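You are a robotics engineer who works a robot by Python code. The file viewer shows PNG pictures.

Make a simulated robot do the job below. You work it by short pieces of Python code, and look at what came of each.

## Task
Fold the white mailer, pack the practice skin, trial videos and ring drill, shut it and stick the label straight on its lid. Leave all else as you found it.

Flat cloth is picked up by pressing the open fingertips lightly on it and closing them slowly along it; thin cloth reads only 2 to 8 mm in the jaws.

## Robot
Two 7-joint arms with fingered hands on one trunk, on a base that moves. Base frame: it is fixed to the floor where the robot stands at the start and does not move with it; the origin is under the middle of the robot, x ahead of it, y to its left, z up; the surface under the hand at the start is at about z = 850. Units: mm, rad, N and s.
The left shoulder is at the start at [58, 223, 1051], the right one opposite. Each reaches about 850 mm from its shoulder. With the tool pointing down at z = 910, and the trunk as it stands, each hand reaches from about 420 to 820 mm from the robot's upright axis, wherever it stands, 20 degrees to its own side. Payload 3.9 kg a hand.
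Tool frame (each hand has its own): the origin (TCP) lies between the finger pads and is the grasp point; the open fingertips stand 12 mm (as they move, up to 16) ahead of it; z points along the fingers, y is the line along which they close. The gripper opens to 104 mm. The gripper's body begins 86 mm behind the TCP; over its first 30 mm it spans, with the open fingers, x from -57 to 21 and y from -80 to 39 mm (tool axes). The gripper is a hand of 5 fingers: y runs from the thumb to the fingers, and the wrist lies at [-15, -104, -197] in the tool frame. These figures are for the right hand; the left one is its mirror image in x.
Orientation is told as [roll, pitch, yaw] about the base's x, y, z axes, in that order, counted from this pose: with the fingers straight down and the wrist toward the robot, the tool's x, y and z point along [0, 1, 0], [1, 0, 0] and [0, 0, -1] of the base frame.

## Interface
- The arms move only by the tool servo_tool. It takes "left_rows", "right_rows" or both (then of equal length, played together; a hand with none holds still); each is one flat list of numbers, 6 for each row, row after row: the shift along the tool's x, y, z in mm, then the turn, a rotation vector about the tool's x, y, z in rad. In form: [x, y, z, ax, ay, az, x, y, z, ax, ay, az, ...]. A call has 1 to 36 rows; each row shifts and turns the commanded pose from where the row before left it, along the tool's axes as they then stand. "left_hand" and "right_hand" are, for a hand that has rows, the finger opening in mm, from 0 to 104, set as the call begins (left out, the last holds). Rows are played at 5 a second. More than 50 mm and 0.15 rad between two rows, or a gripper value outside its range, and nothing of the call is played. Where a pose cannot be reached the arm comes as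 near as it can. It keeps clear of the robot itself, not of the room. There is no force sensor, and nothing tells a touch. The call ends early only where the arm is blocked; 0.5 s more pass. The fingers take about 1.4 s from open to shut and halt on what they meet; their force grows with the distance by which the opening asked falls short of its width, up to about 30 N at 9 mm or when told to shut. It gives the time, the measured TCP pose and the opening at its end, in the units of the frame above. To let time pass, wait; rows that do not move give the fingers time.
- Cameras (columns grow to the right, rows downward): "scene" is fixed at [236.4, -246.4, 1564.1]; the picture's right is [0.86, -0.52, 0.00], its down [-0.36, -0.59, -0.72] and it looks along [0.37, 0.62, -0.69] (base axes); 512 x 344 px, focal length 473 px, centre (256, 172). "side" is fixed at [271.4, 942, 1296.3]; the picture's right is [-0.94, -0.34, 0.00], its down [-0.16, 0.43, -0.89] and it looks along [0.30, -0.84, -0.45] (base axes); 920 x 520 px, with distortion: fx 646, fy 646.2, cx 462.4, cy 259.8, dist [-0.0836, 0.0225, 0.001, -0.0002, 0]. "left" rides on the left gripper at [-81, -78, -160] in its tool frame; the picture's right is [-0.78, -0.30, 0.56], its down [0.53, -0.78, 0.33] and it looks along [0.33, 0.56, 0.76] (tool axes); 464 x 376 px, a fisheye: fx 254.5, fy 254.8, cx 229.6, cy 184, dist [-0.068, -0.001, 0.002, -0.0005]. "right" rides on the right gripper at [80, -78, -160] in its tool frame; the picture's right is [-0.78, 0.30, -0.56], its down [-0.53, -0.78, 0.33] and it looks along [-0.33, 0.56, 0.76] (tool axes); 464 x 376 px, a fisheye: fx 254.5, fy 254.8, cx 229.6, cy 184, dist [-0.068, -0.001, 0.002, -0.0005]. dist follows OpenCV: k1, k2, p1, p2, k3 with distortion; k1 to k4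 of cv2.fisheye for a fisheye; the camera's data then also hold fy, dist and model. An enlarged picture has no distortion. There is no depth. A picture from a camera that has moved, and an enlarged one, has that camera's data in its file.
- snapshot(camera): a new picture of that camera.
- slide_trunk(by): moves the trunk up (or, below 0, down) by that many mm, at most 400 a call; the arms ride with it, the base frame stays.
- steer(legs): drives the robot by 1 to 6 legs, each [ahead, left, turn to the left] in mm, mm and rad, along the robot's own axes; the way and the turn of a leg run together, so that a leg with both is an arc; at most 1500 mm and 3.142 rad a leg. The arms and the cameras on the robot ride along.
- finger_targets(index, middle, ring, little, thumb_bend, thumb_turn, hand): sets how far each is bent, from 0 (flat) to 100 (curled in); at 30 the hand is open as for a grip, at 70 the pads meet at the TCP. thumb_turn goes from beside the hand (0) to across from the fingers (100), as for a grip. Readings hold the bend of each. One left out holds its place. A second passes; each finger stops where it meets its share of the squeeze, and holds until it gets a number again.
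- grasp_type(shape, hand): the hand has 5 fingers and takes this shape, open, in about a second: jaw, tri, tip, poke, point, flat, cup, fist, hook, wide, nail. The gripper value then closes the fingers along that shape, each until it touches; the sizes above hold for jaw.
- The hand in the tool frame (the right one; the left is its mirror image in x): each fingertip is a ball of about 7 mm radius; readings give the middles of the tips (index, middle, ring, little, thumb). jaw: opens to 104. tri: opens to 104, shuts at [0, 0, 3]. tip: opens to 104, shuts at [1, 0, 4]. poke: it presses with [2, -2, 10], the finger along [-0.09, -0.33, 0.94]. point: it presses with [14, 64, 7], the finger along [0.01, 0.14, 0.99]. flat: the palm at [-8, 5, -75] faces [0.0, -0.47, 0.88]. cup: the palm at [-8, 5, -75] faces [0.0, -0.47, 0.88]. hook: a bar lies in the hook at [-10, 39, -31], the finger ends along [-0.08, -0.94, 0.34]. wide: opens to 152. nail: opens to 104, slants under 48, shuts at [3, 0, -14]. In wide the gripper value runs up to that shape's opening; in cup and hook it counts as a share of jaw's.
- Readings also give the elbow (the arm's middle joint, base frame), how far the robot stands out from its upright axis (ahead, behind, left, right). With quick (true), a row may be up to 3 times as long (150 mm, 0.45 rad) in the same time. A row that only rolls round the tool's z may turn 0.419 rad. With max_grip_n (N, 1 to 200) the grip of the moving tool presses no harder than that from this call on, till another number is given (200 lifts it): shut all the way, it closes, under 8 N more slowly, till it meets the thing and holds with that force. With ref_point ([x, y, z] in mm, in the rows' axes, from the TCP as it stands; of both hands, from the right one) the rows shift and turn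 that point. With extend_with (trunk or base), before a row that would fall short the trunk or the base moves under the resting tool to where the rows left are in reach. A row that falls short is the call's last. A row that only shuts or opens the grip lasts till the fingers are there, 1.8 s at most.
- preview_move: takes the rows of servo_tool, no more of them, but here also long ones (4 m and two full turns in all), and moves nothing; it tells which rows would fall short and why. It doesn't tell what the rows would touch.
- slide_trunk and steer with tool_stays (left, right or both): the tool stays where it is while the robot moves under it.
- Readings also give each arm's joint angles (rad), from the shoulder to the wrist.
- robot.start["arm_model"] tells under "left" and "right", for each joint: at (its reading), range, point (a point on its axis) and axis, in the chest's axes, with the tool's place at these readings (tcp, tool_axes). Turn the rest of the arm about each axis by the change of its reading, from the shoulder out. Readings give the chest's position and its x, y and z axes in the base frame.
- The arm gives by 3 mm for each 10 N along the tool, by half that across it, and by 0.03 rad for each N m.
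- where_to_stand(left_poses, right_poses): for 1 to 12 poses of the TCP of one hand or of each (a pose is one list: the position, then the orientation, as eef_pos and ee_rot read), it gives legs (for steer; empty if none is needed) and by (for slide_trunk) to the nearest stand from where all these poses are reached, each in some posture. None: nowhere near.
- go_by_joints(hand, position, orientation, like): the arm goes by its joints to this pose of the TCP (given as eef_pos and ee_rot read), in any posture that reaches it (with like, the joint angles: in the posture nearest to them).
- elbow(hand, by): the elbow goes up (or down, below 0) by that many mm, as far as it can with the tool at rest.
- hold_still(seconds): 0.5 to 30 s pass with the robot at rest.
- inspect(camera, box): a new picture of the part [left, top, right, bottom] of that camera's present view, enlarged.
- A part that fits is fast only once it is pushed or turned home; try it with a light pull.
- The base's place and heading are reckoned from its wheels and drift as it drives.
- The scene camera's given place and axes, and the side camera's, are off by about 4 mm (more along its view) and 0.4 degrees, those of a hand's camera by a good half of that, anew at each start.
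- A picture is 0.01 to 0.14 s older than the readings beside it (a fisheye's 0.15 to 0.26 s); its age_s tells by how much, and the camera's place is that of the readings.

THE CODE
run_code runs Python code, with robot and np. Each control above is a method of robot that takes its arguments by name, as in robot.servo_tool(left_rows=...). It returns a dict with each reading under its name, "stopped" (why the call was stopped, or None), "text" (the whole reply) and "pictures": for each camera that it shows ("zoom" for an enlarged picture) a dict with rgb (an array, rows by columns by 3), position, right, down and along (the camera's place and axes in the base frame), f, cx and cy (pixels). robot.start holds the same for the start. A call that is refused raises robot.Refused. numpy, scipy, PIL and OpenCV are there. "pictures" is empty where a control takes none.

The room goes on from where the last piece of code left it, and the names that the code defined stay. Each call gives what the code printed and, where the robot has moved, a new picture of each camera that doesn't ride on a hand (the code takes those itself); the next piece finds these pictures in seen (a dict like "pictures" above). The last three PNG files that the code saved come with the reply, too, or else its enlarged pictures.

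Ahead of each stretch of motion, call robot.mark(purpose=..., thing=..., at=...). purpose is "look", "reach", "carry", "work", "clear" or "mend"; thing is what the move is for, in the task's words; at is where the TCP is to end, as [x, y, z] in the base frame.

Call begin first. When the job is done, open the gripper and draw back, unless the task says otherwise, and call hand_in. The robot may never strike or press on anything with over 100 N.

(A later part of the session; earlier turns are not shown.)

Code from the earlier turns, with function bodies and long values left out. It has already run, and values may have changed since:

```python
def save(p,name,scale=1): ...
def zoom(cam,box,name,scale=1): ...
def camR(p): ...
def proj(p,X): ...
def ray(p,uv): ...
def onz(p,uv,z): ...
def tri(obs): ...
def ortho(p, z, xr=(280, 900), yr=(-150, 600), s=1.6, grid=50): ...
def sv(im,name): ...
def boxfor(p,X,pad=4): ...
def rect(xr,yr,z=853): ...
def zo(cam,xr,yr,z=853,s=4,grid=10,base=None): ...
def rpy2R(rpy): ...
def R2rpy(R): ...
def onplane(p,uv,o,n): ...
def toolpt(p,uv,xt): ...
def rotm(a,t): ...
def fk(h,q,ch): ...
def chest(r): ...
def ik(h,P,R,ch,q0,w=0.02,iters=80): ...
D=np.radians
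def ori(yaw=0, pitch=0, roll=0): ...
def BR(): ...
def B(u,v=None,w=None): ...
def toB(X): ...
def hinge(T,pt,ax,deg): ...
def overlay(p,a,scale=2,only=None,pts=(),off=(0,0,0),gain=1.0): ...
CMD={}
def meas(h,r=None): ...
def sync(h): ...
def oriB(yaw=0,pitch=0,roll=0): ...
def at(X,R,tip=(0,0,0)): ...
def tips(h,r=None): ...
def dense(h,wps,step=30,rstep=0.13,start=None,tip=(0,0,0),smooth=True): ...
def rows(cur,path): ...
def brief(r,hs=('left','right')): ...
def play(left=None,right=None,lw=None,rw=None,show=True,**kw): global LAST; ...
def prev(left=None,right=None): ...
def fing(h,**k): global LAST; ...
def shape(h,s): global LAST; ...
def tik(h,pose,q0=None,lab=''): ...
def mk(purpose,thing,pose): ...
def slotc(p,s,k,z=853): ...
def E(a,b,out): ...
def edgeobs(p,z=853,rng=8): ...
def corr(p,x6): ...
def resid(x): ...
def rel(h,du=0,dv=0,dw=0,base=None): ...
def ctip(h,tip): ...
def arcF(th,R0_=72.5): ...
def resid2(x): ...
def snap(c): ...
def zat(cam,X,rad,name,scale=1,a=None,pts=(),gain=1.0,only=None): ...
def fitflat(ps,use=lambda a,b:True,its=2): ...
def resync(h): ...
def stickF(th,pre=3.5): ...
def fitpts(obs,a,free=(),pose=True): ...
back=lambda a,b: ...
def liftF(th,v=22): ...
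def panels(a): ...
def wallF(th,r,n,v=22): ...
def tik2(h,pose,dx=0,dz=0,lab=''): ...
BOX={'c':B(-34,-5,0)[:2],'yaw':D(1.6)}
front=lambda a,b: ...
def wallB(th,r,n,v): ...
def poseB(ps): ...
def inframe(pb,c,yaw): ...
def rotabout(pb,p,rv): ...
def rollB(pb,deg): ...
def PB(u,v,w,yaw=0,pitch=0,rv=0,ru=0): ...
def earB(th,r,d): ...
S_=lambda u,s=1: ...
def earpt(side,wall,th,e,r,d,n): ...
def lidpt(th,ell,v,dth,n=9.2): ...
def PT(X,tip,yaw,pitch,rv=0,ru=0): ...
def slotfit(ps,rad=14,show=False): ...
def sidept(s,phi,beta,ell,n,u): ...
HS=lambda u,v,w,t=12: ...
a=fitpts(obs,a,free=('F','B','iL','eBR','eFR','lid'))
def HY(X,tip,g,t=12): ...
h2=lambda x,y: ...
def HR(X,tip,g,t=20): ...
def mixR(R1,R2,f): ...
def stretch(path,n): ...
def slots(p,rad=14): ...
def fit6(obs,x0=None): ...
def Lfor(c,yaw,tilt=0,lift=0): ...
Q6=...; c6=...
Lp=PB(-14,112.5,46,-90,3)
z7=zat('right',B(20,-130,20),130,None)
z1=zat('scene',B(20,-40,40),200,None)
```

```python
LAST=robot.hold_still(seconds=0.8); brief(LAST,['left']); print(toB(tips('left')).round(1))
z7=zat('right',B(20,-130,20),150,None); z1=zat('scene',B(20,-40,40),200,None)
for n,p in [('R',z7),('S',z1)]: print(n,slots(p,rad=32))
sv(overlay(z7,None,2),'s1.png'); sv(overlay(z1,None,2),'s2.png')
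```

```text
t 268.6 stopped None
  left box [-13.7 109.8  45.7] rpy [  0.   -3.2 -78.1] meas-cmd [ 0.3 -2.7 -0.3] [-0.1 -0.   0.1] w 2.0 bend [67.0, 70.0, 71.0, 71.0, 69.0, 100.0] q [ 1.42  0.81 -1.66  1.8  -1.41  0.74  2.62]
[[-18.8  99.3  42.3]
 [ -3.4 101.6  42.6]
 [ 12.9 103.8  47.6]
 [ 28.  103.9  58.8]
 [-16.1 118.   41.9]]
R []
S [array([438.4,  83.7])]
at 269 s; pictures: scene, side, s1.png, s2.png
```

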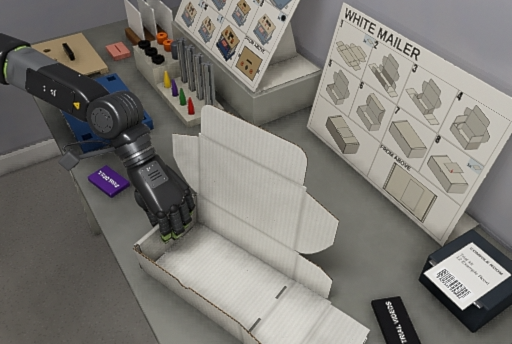

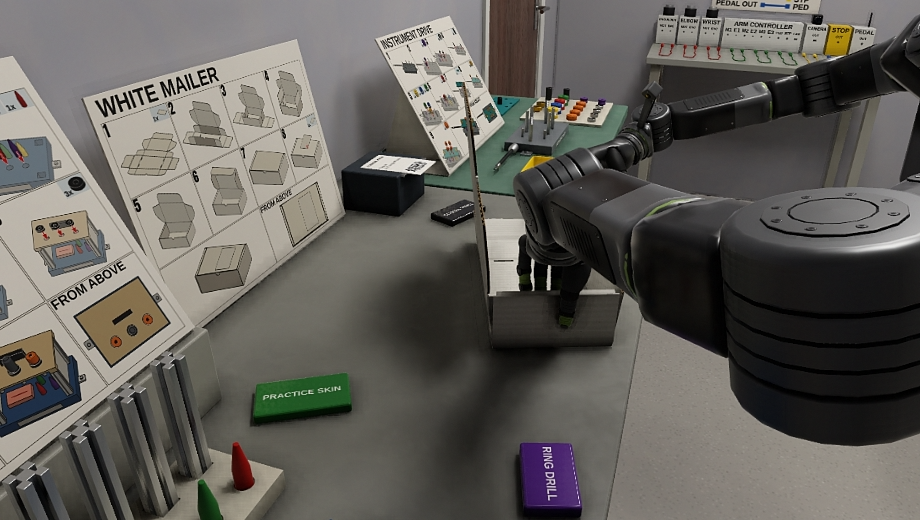

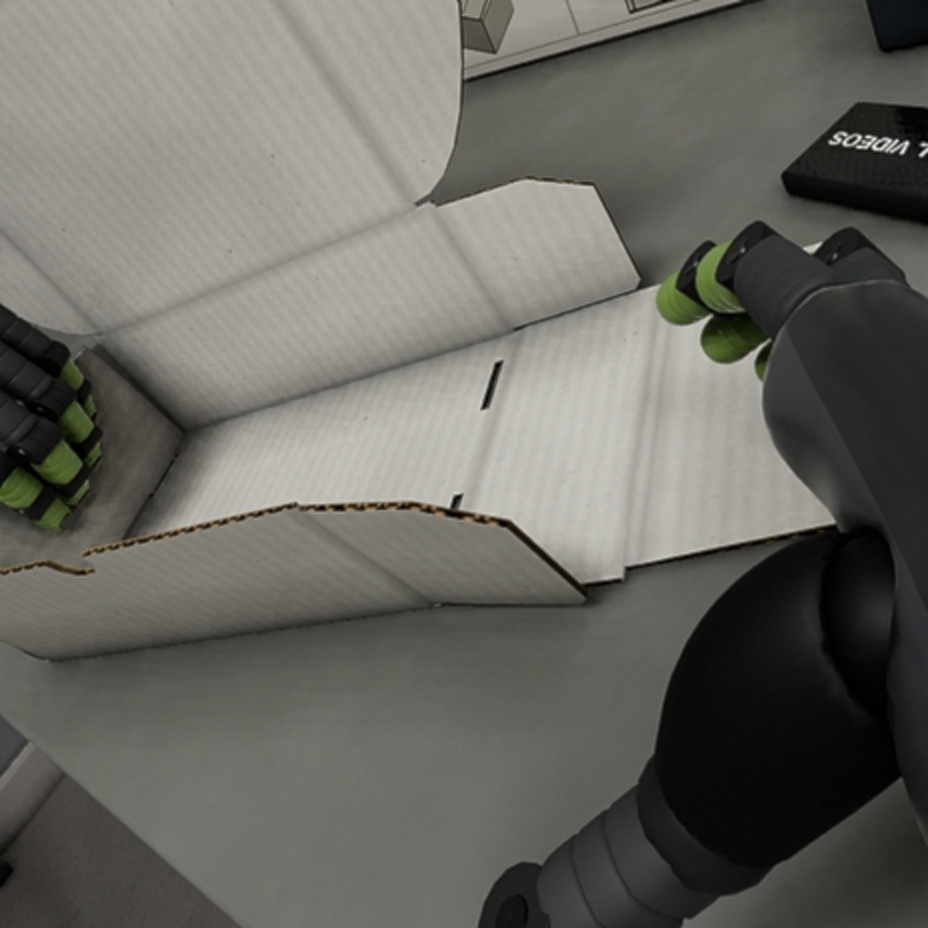

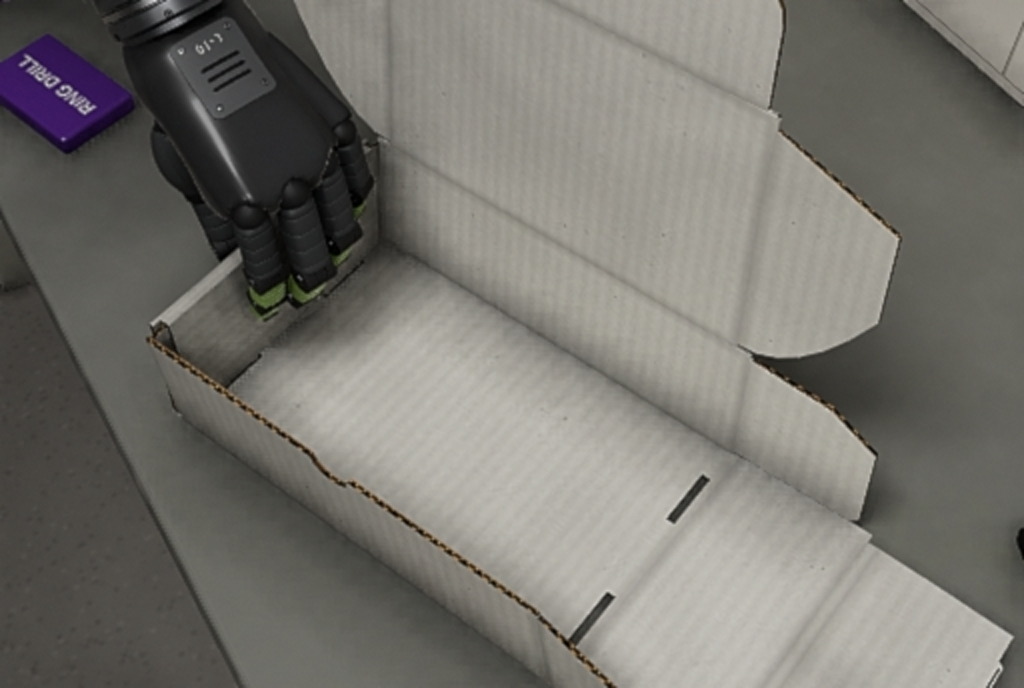

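```python
Q6,c6=fit6([(z7,h2(500,362),S_(53,-1)),(z7,h2(485,409),S_(23,-1)),(z7,h2(460,495),S_(-23,-1)),(z7,h2(187,431),(70.7,111,2.5)),(z7,h2(48,659),(-73,113,.5)),(z7,h2(625,581),(-73,-187,0)),
 (z1,h2(706,477),S_(53,-1)),(z1,h2(671,520),S_(23,-1)),(z1,h2(611,594),S_(-23,-1)),(z1,h2(380,243),(70.7,111,2.5)),(z1,h2(180,412),(-73,113,.5)),(z1,h2(872,537),(73,-187,2.5))])
BOX['c']=c6[:2].copy(); BOX['yaw']=np.arctan2(Q6[1,0],Q6[0,0])
GL=poseB(CMD['left'])
tgt=Lfor((390,187),0)
tik2('left',tgt,lab='back')
mk('mend','white mailer: turn it back square',tgt)
r=play(left=dense('left',[tgt],step=10,rstep=.06)+[tgt]*2)
BOX['c']=np.array([390.,187]); BOX['yaw']=D(0)
z7=zat('right',B(0,-130,20),130,None); z1=zat('scene',B(0,-40,40),200,None)
for n,p in [('R',z7),('S',z1)]: print(n,slots(p,rad=28))
sv(overlay(z7,a,2),'s1.png'); sv(overlay(z1,a,2),'s2.png')
```

```text
fit6 [429.8 197.    3.3   0.3   1.4  22.2] [0.9 0.8 0.9 1.6 1.7 0.6 0.7 0.5 0.5 3.5 1.6 0.7]
back left ok 0.92 [ 1.33  0.72 -1.51  1.59 -1.17  1.05  2.07] el [ 207.  631. 1125.] wr [ 414.  413. 1088.]
t 270.5 stopped None
  left box [ -7.3 115.4  46. ] rpy [  0.   -3.3 -99.8] meas-cmd [ 0.2 -1.9  0. ] [-0.3  0.1  0.6] w 2.1 bend [67.0, 70.0, 71.0, 71.0, 69.0, 100.0] q [ 1.37  0.72 -1.56  1.6  -1.14  1.02  2.08]
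R [array([440.3,  85.8]), array([363.8,  81.9])]
S [array([439. ,  82.6])]
at 271 s; pictures: scene, side, s1.png, s2.png
```

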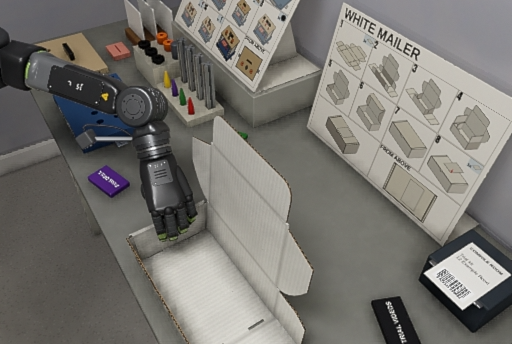

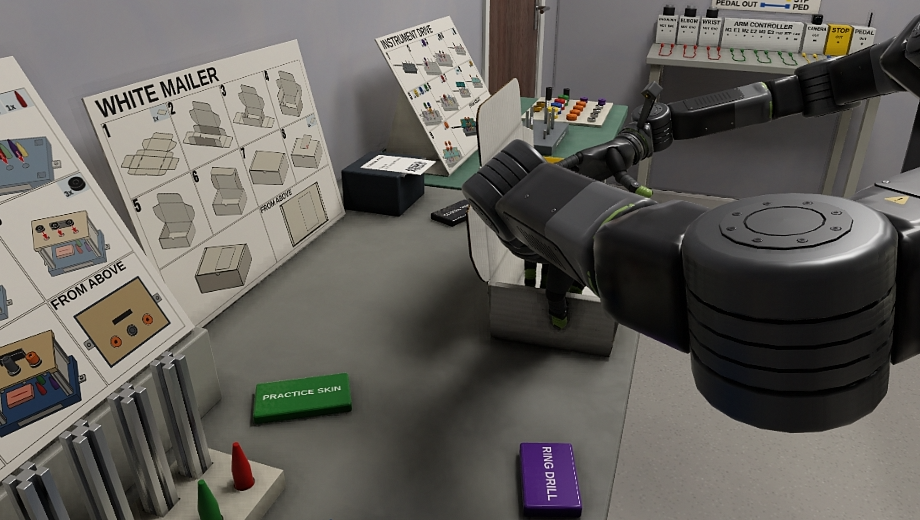

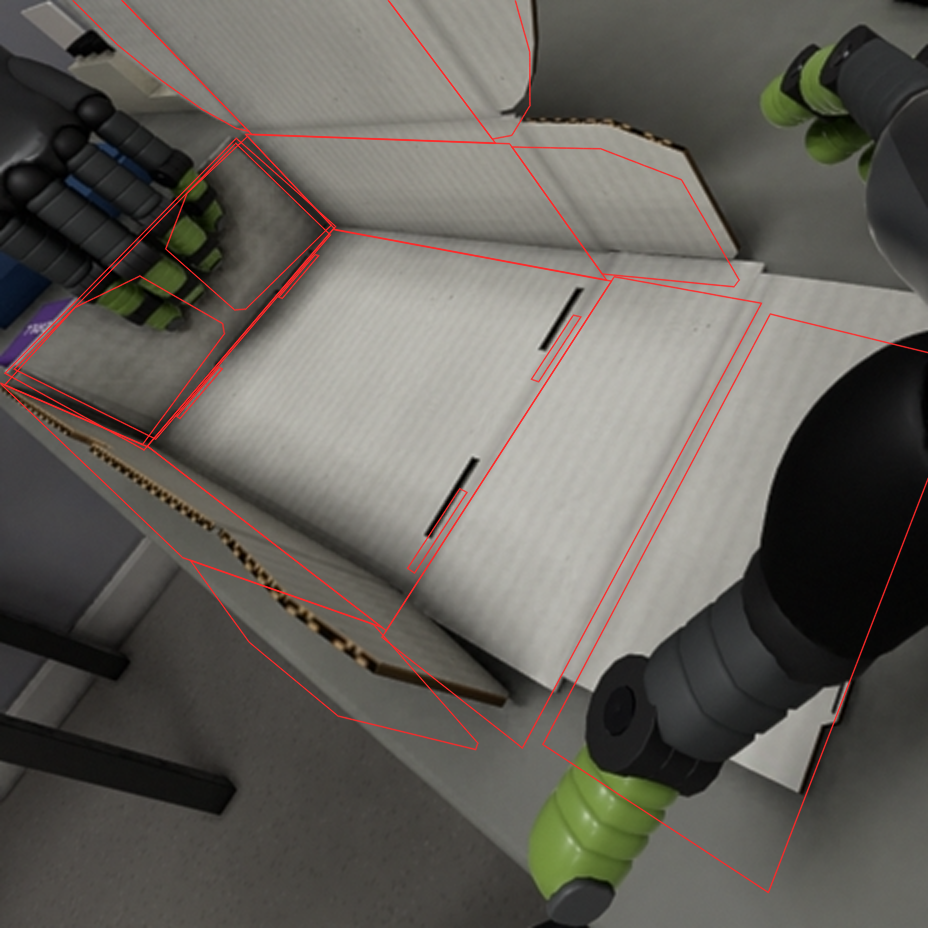

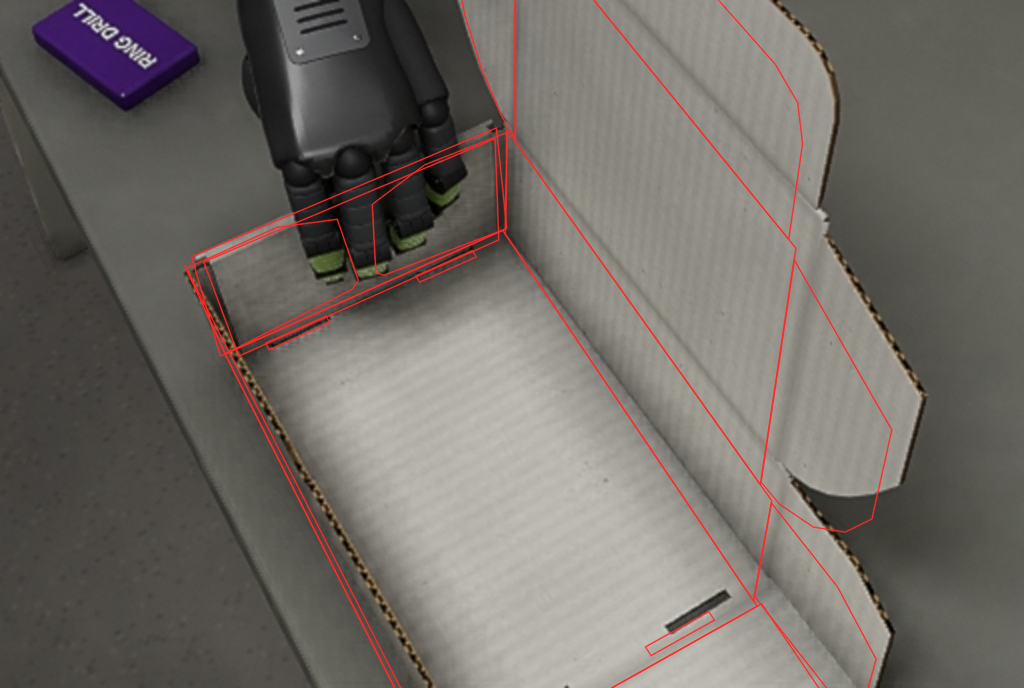

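```python
BOX['c']=np.array([396.2,192.]); BOX['yaw']=D(3.0)
a=fitpts([(z7,h2(683,150),'eBR',3),(z7,h2(737,251),'eBR',2),(z7,h2(610,125),'eBR',4),(z7,h2(378,662),'eFR',3),(z7,h2(506,693),'eFR',2),(z7,h2(222,535),'eFR',5),(z1,h2(888,634),'eBR',4),(z1,h2(791,482),'eBR',5)],a,['eBR','eFR','F','B'],False)
pn=panels(a); print(pn['eBR'].round(0)); print(pn['eFR'].round(0))
sv(overlay(z7,a,2),'s1.png'); z8=zat('left',B(0,-130,30),110,'s2.png',scale=2,a=a)
print(toB(tips('right')).round(1))
```

```text
box [396.2 192. ] 3.0 {'eBR': np.float64(-1.0), 'eFR': np.float64(-6.7), 'F': np.float64(81.9), 'B': np.float64(85.1)} [ 1.8  1.2  3.4  1.   0.4  2.6 32.   4.7]
[[  71. -112.    6.]
 [  72. -176.    6.]
 [  73. -180.   10.]
 [  77. -180.   56.]
 [  77. -154.   70.]
 [  77. -112.   72.]]
[[ -71. -112.    6.]
 [ -79. -175.    5.]
 [ -80. -179.    9.]
 [ -86. -179.   55.]
 [ -85. -153.   69.]
 [ -81. -112.   71.]]
[[  71.5 -232.3   75.9]
 [  72.9 -238.2   60.1]
 [  75.9 -248.7   47.1]
 [  74.1 -276.3   39.1]
 [ -91.8 -261.5   69.4]]
at 271 s; pictures: s1.png, s2.png
```

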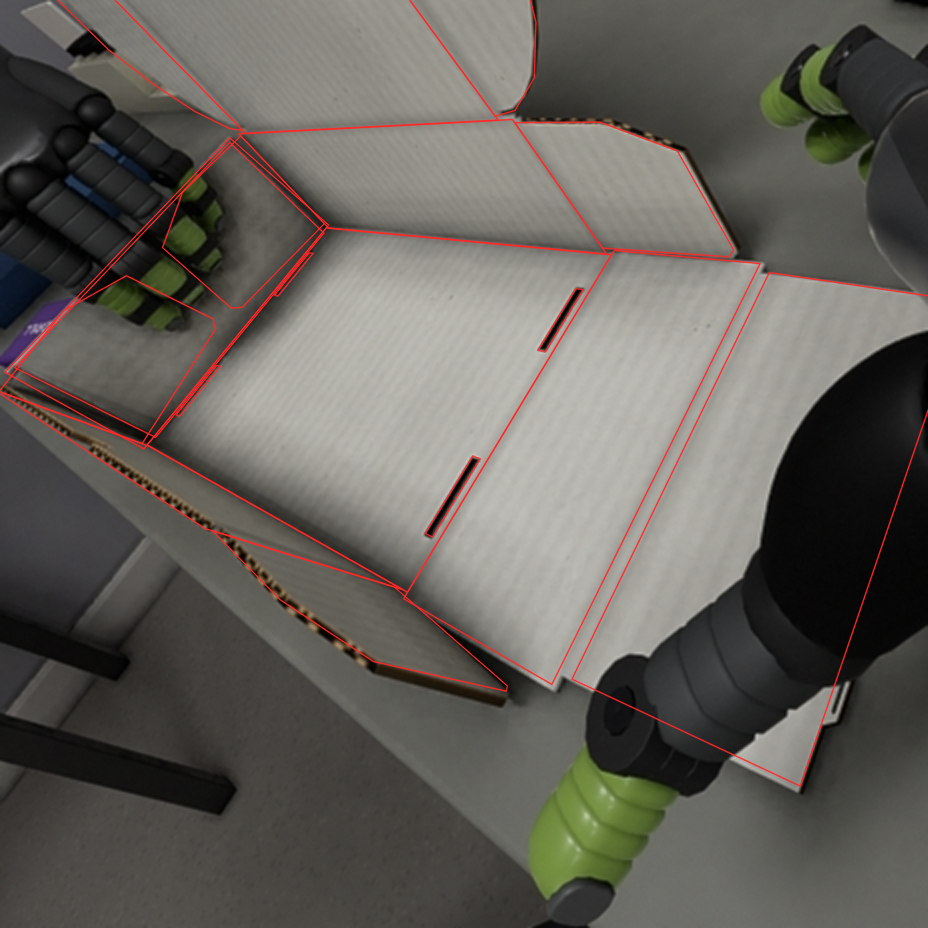

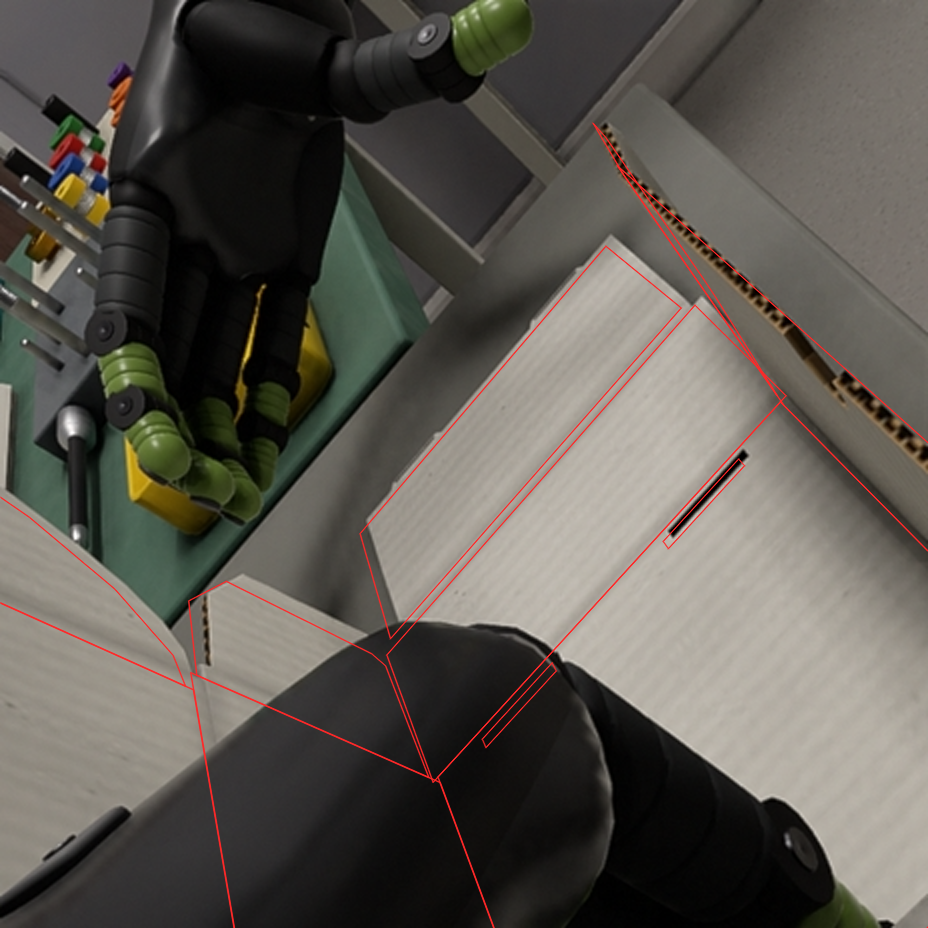

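```python
WI=np.array([6,82.7,-14.]); WT=np.array([0,-83.2,-14.8])
E1=HR((97,-200,60),WI,12,25); E2=HR((93,-162,58),WI,12,25); E3=HR((61,-159,58),WI,12,25); E4=HR((61,-159,58),WI,-1,25)
for e in (E1,E2,E3,E4): print(toB(e[0]).round(0),toB(e[0]+e[1]@WT).round(0))
C1=HR((-3,-150,47),(0,0,0),0,25)
mk('work','white mailer: fold right ears in',C1)
r=play(right=dense('right',[E1,(*E2,20),(*E3,16),E4],step=25,rstep=.09))
print(toB(tips('right')).round(1))
pr=snap('right'); sv(overlay(pr,None,2),'s1.png'); z8=zat('left',B(0,-130,30),110,'s2.png',scale=2)
```

```text
[  14. -207.   49.] [ -65. -238.   55.]
[  10. -169.   47.] [ -69. -200.   53.]
[ -22. -166.   47.] [-101. -197.   53.]
[ -22. -147.   47.] [-105. -159.   53.]
t 273.2 stopped None
  right box [ -22.  -147.7   48.5] rpy [65.1 -0.6  2.3] meas-cmd [-0.4 -0.2  1.9] [ 0.1 -0.6  0.3] w 151.2 bend [14.0, 16.0, 13.0, 0.0, 0.0, 100.0] q [ 0.55  1.13 -1.    1.83  2.41 -0.26 -0.13]
[[  61.3 -158.7   61.4]
 [  60.9 -164.7   45. ]
 [  62.1 -175.5   31.9]
 [  55.8 -202.3   23.7]
 [-105.9 -159.9   55. ]]
at 273 s; pictures: scene, side, s1.png, s2.png
```

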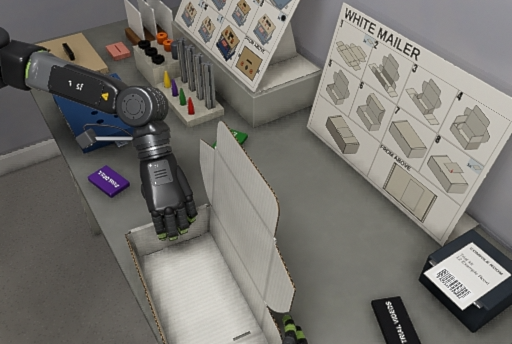

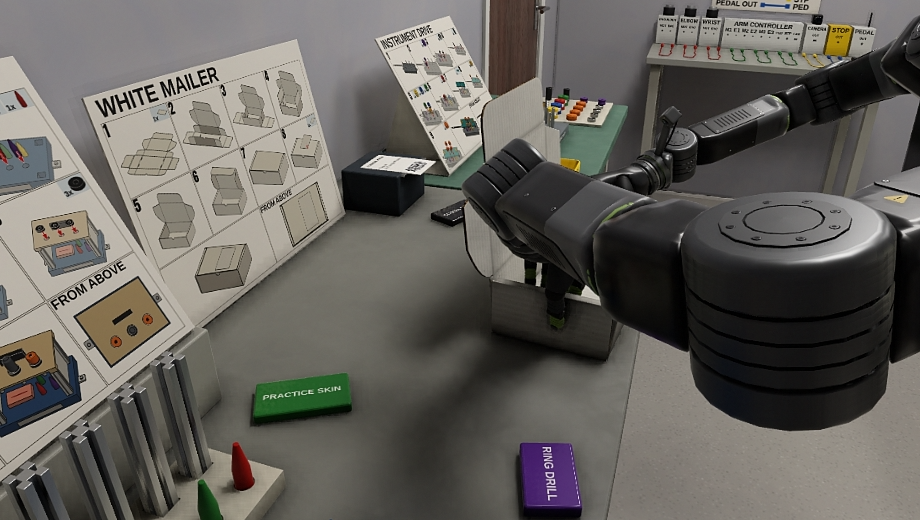

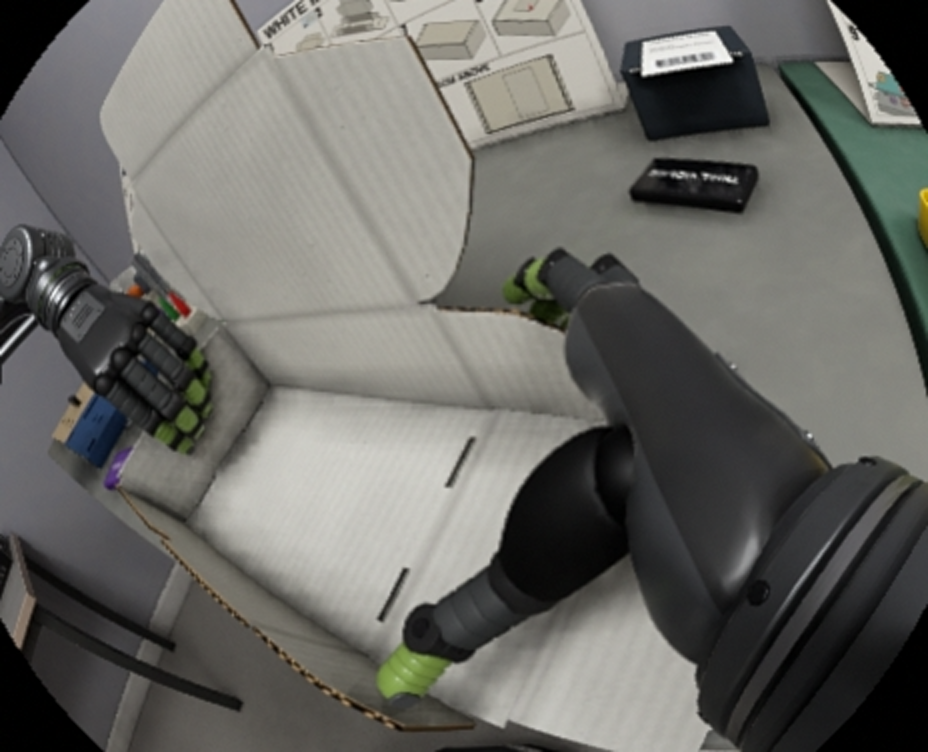

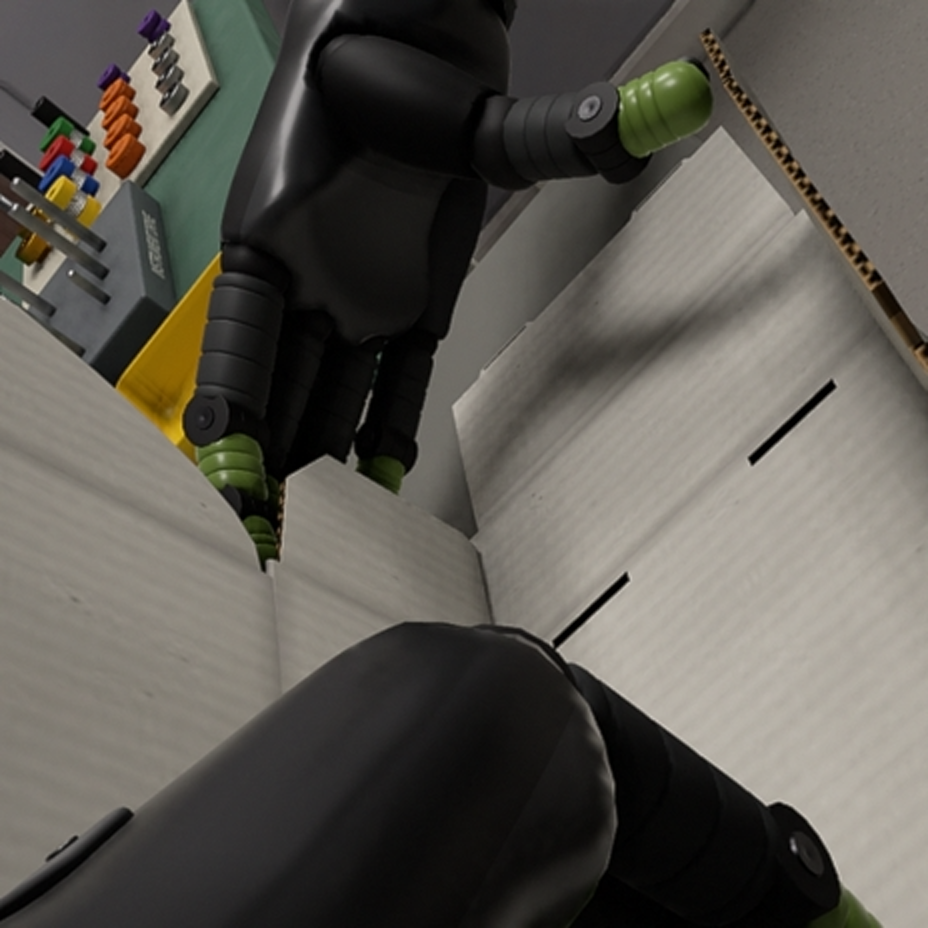

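```python
z7=zat('right',B(-20,-130,30),120,'s1.png',scale=2); z1=zat('scene',B(0,-40,40),200,None)
print(slots(z7,rad=40),slots(z8,rad=40))
b0=dict(BOX)
a=fitpts([(z8,h2(833,383),None,S_(-53,-1)),(z8,h2(751,462),None,S_(-23,-1)),(z8,h2(627,576),None,S_(23,-1)),(pr,h2(472,438),None,S_(53,-1)),(pr,h2(448,486),None,S_(23,-1)),(pr,h2(406,569),None,S_(-23,-1)),(pr,h2(380,620),None,S_(-53,-1)),(pr,h2(270,386),None,(70.7,111,2.5)),
 (z8,h2(703,35),'eFR',3),(z8,h2(330,458),'eBR',3),(pr,h2(400,724),'eFR',3),(pr,h2(472,722),'eFR',2)],a,['eBR','eFR'],True)
pn=panels(a); print(pn['eBR'].round(0)); print(pn['eFR'].round(0)); print(toB(tips('right')).round(1))
```

```text
[array([412.8,  79.5]), array([336.7,  86.8])] [array([408.5,  76. ]), array([406.4,  76.2]), array([333.2,  82.9])]
box [383.5 191.6] -5.47 {'eBR': np.float64(3.9), 'eFR': np.float64(-1.8)} [2.4 2.8 3.1 1.6 2.4 1.1 2.2 3.1 2.3 3.1 1.2 0.9]
[[  71. -112.    6.]
 [  67. -175.    7.]
 [  67. -179.   10.]
 [  71. -179.   57.]
 [  74. -154.   70.]
 [  77. -112.   72.]]
[[ -71. -112.    6.]
 [ -73. -176.    6.]
 [ -74. -180.   10.]
 [ -81. -180.   56.]
 [ -82. -154.   69.]
 [ -81. -112.   71.]]
[[  96.6 -146.4   61.4]
 [  97.1 -152.3   45. ]
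 [  99.9 -162.8   31.9]
 [  97.6 -190.3   23.7]
 [ -68.6 -172.2   55. ]]
at 273 s; pictures: s1.png
```

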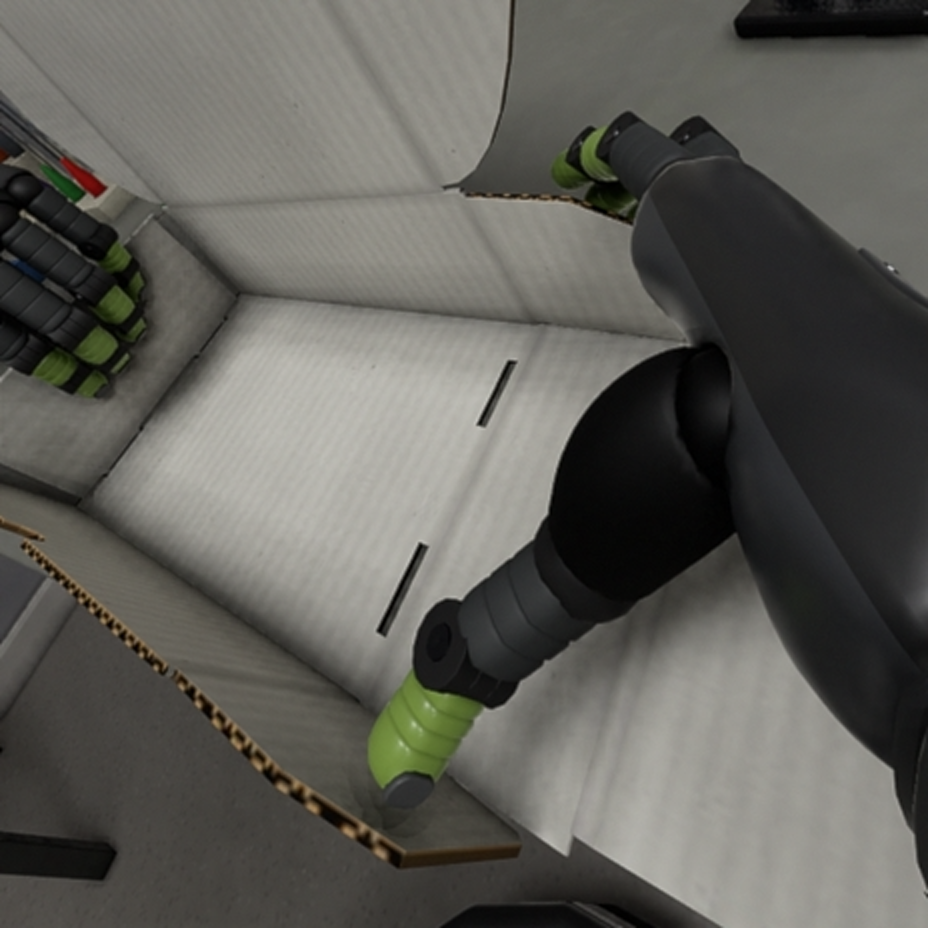

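```python
Ld=rel('left',0,0,-9)
F1=HR((92,-158,57),WI,15,25); F2=HR((58,-156,56),WI,14,25)
for e in (F1,F2): print(toB(e[0]+e[1]@WT).round(0))
mk('mend','white mailer: fold right ears in',F2)
rr=dense('right',[(*F1,10),(*F2,11)],rstep=.06)
r=play(left=dense('left',[Ld],step=3),right=rr)
print(toB(tips('right')).round(1)); print(toB(tips('left')).round(1))
pr=snap('right'); sv(overlay(pr,a,2),'s1.png'); z8=zat('left',B(0,-130,30),110,'s2.png',scale=2,a=a); print(slots(z8,rad=40))
```

```text
[ -67. -204.   52.]
[-102. -199.   51.]
t 275.0 stopped None
  left box [-15.8 110.   44.7] rpy [   0.5   -3.2 -100.2] meas-cmd [-0.2 -0.2  7.7] [-0.2 -0.4  0.2] w 1.2 bend [69.0, 70.0, 70.0, 71.0, 69.0, 100.0] q [ 1.37  0.72 -1.56  1.6  -1.14  1.02  2.07]
  right box [ -26.7 -165.5   45.7] rpy [65.  -0.8  8.8] meas-cmd [-2.   0.6  1.1] [ 0.1 -0.8  0.2] w 151.4 bend [12.0, 16.0, 13.0, 0.0, 0.0, 100.0] q [ 0.39  1.18 -0.84  1.84  2.5  -0.42 -0.29]
[[  57.3 -156.8   59.2]
 [  57.8 -160.7   42.4]
 [  61.8 -170.8   29.4]
 [  62.6 -198.4   21.3]
 [-105.7 -199.3   51.2]]
[[-21.4 102.2  41. ]
 [ -4.4 101.   40.7]
 [ 11.  100.8  45.3]
 [ 26.5 100.3  57.3]
 [-14.3 119.6  41.7]]
[array([333.2,  83.7])]
at 275 s; pictures: scene, side, s1.png, s2.png
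```

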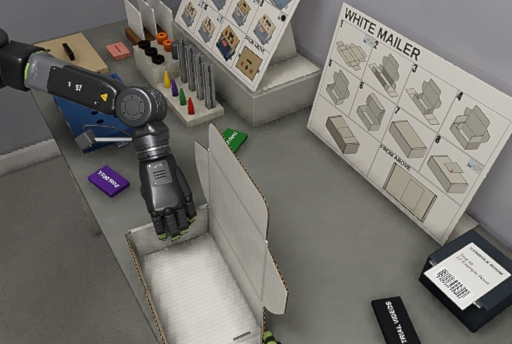

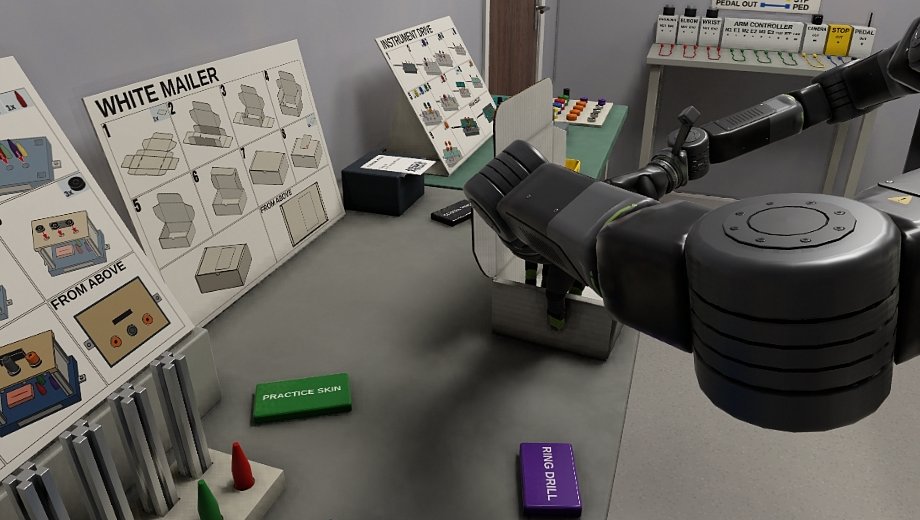

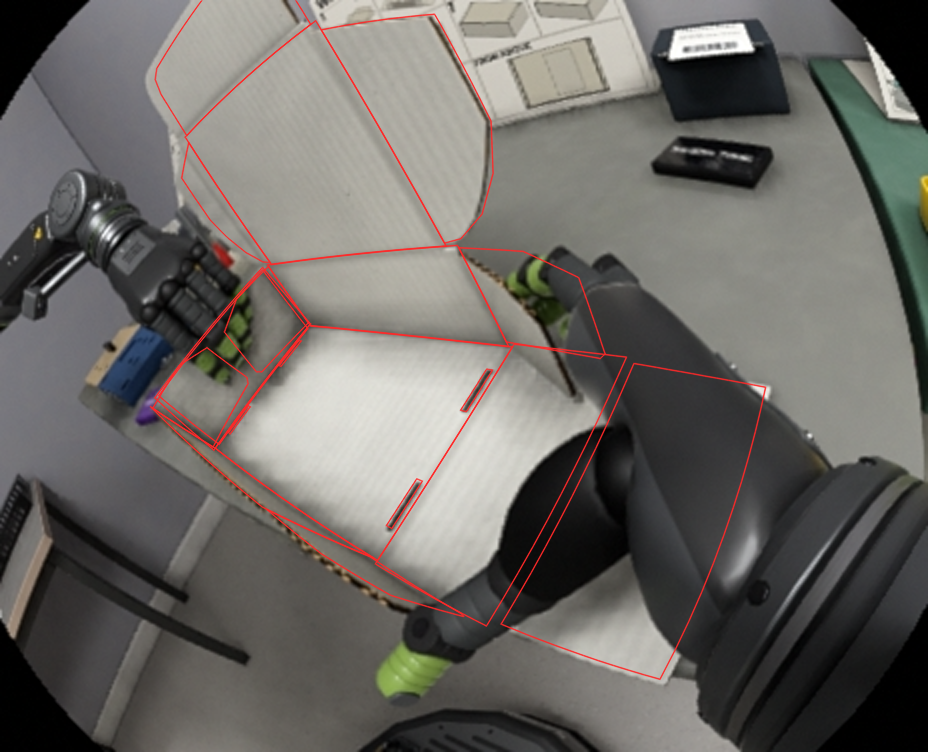

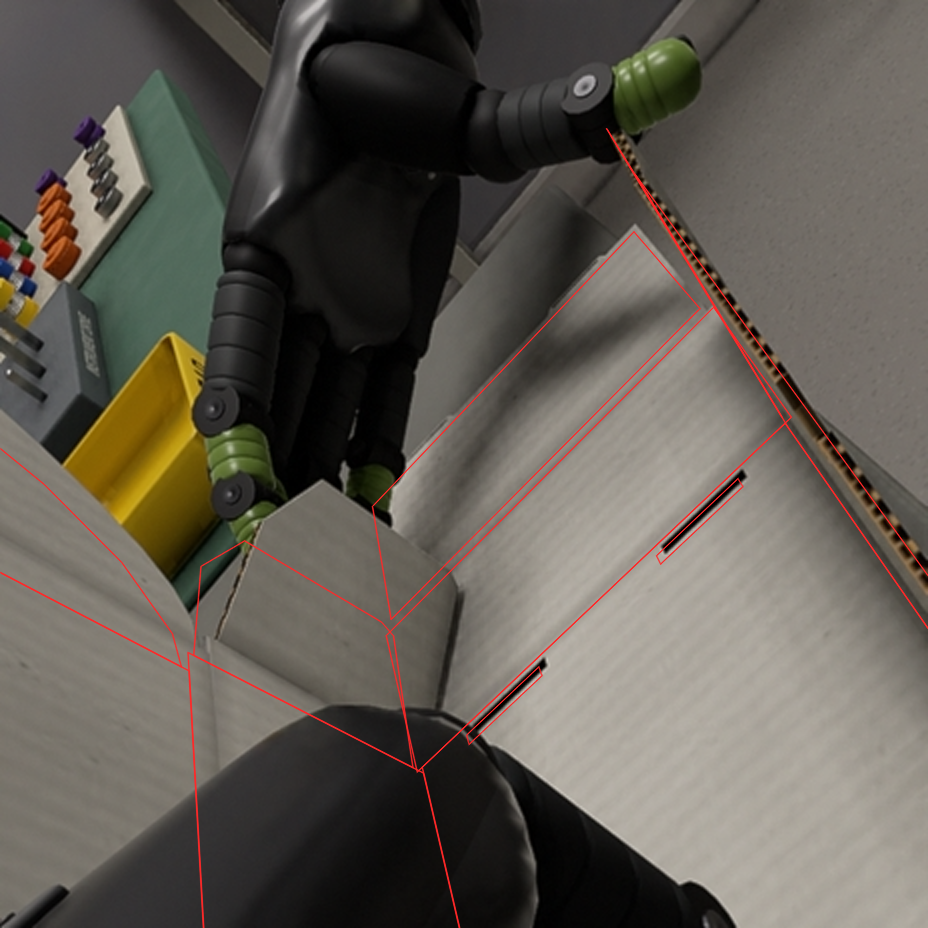

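```python
E4=HR((58,-156,56),WI,0,25); C1=HR((-2,-149,46),(0,0,0),0,25)
mk('work','white mailer: fold right ears in',C1)
r=play(right=dense('right',[E4],rstep=.085),show=False)
r=play(right=[CMD['right']]+dense('right',[C1],step=5),rw=70)
print(toB(tips('right')).round(1))
pr=snap('right'); sv(overlay(pr,None,2),'s1.png'); z8=zat('left',B(0,-130,30),110,'s2.png',scale=2); print(slots(z8,rad=40))
```

```text
t 279.0 stopped None
  right box [  -2.5 -147.4   45.9] rpy [65.1 -0.8 -5.4] meas-cmd [-0.5  1.6 -0.1] [ 0.  -0.8  0. ] w 141.7 bend [21.0, 22.0, 22.0, 15.0, 0.0, 100.0] q [ 0.52  1.19 -1.07  1.97  2.46 -0.01 -0.15]
[[  71.6 -152.3   55.5]
 [  71.3 -158.5   39.4]
 [  69.7 -165.    25.3]
 [  65.8 -190.8   19.3]
 [ -77.9 -155.4   47.7]]
[array([332.7,  83.8])]
at 279 s; pictures: scene, side, s1.png, s2.png
```

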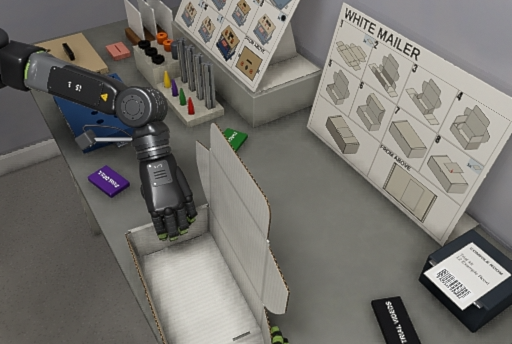

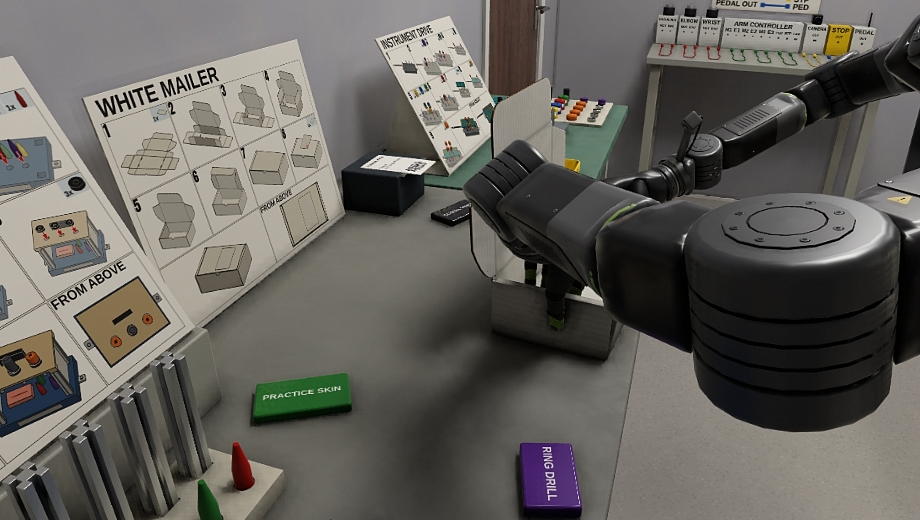

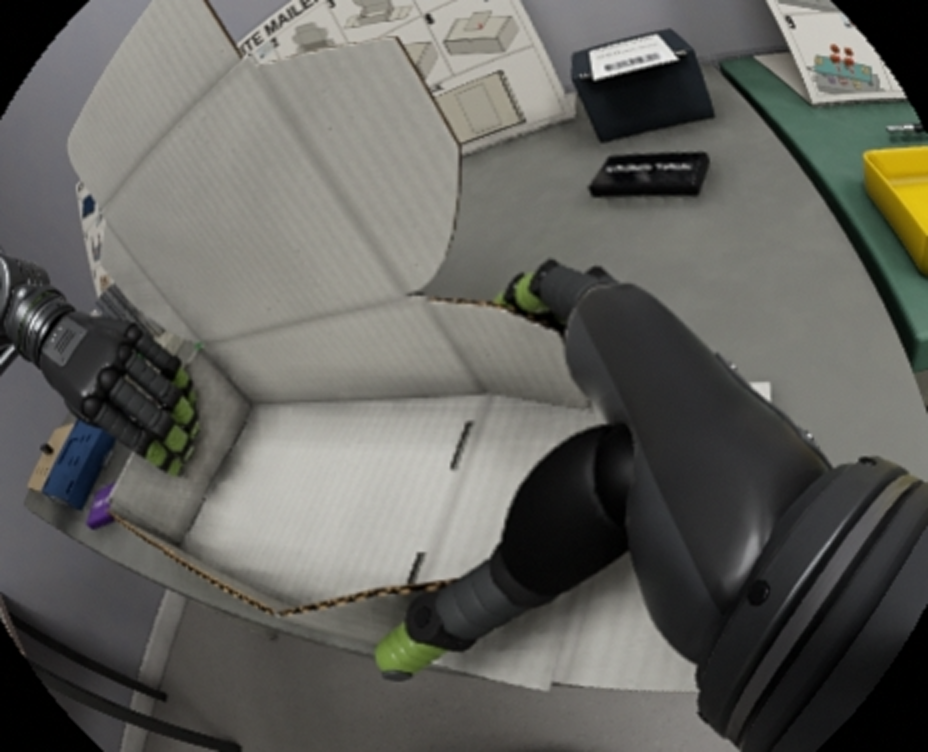

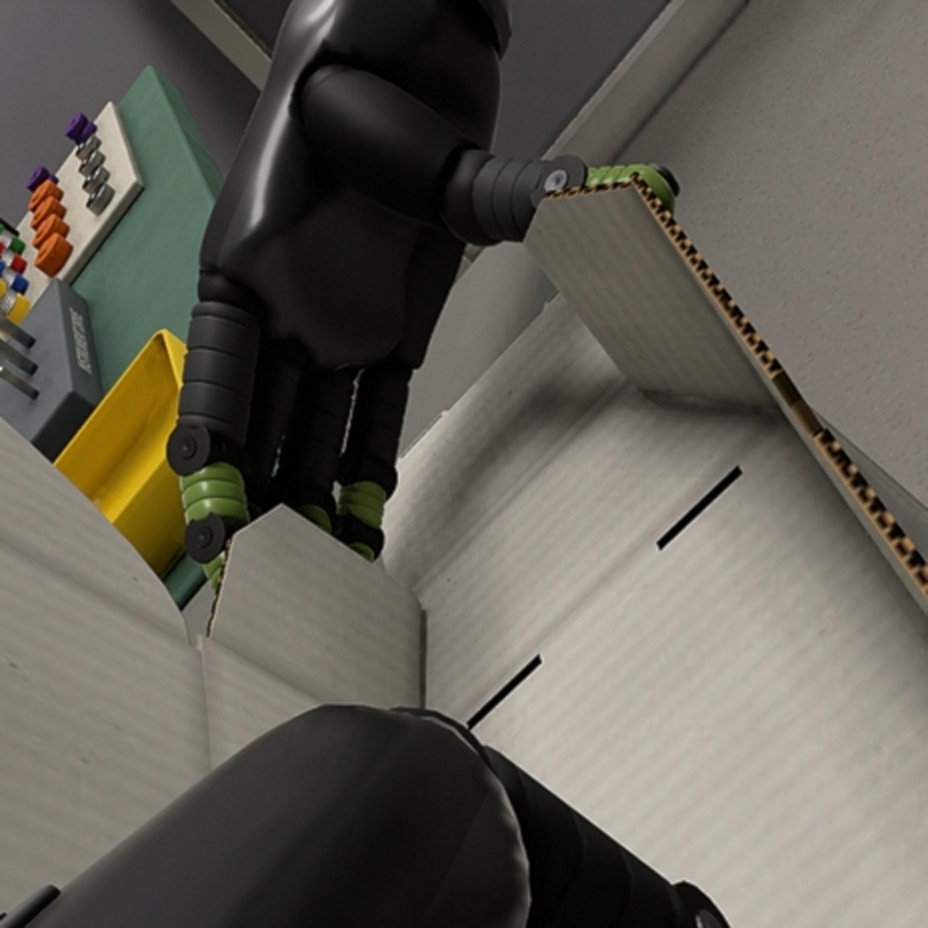

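```python
fing('right',index=45,middle=45,ring=45,little=45,thumb_bend=45,thumb_turn=100)
print(toB(tips('right')).round(1))
pr=snap('right'); sv(overlay(pr,None,2),'s1.png'); z8=zat('left',B(0,-130,30),110,'s2.png',scale=2); print(slots(z8,rad=40))
```

```text
right [36.0, 53.0, 46.0, 45.0, 50.0, 94.0] [[8.6, 52.3, 2.1], [-10.4, 30.2, 4.1], [-27.7, 38.7, -0.5], [-42.8, 43.4, -13.4], [10.1, -30.7, 0.5]] None
[[  49.6 -144.1   54. ]
 [  27.8 -150.3   35.5]
 [  36.5 -161.8   21.9]
 [  41.4 -179.8   13.7]
 [ -33.4 -145.    54.7]]
[array([333.,  83.])]
at 280 s; pictures: scene, side, s1.png, s2.png
```

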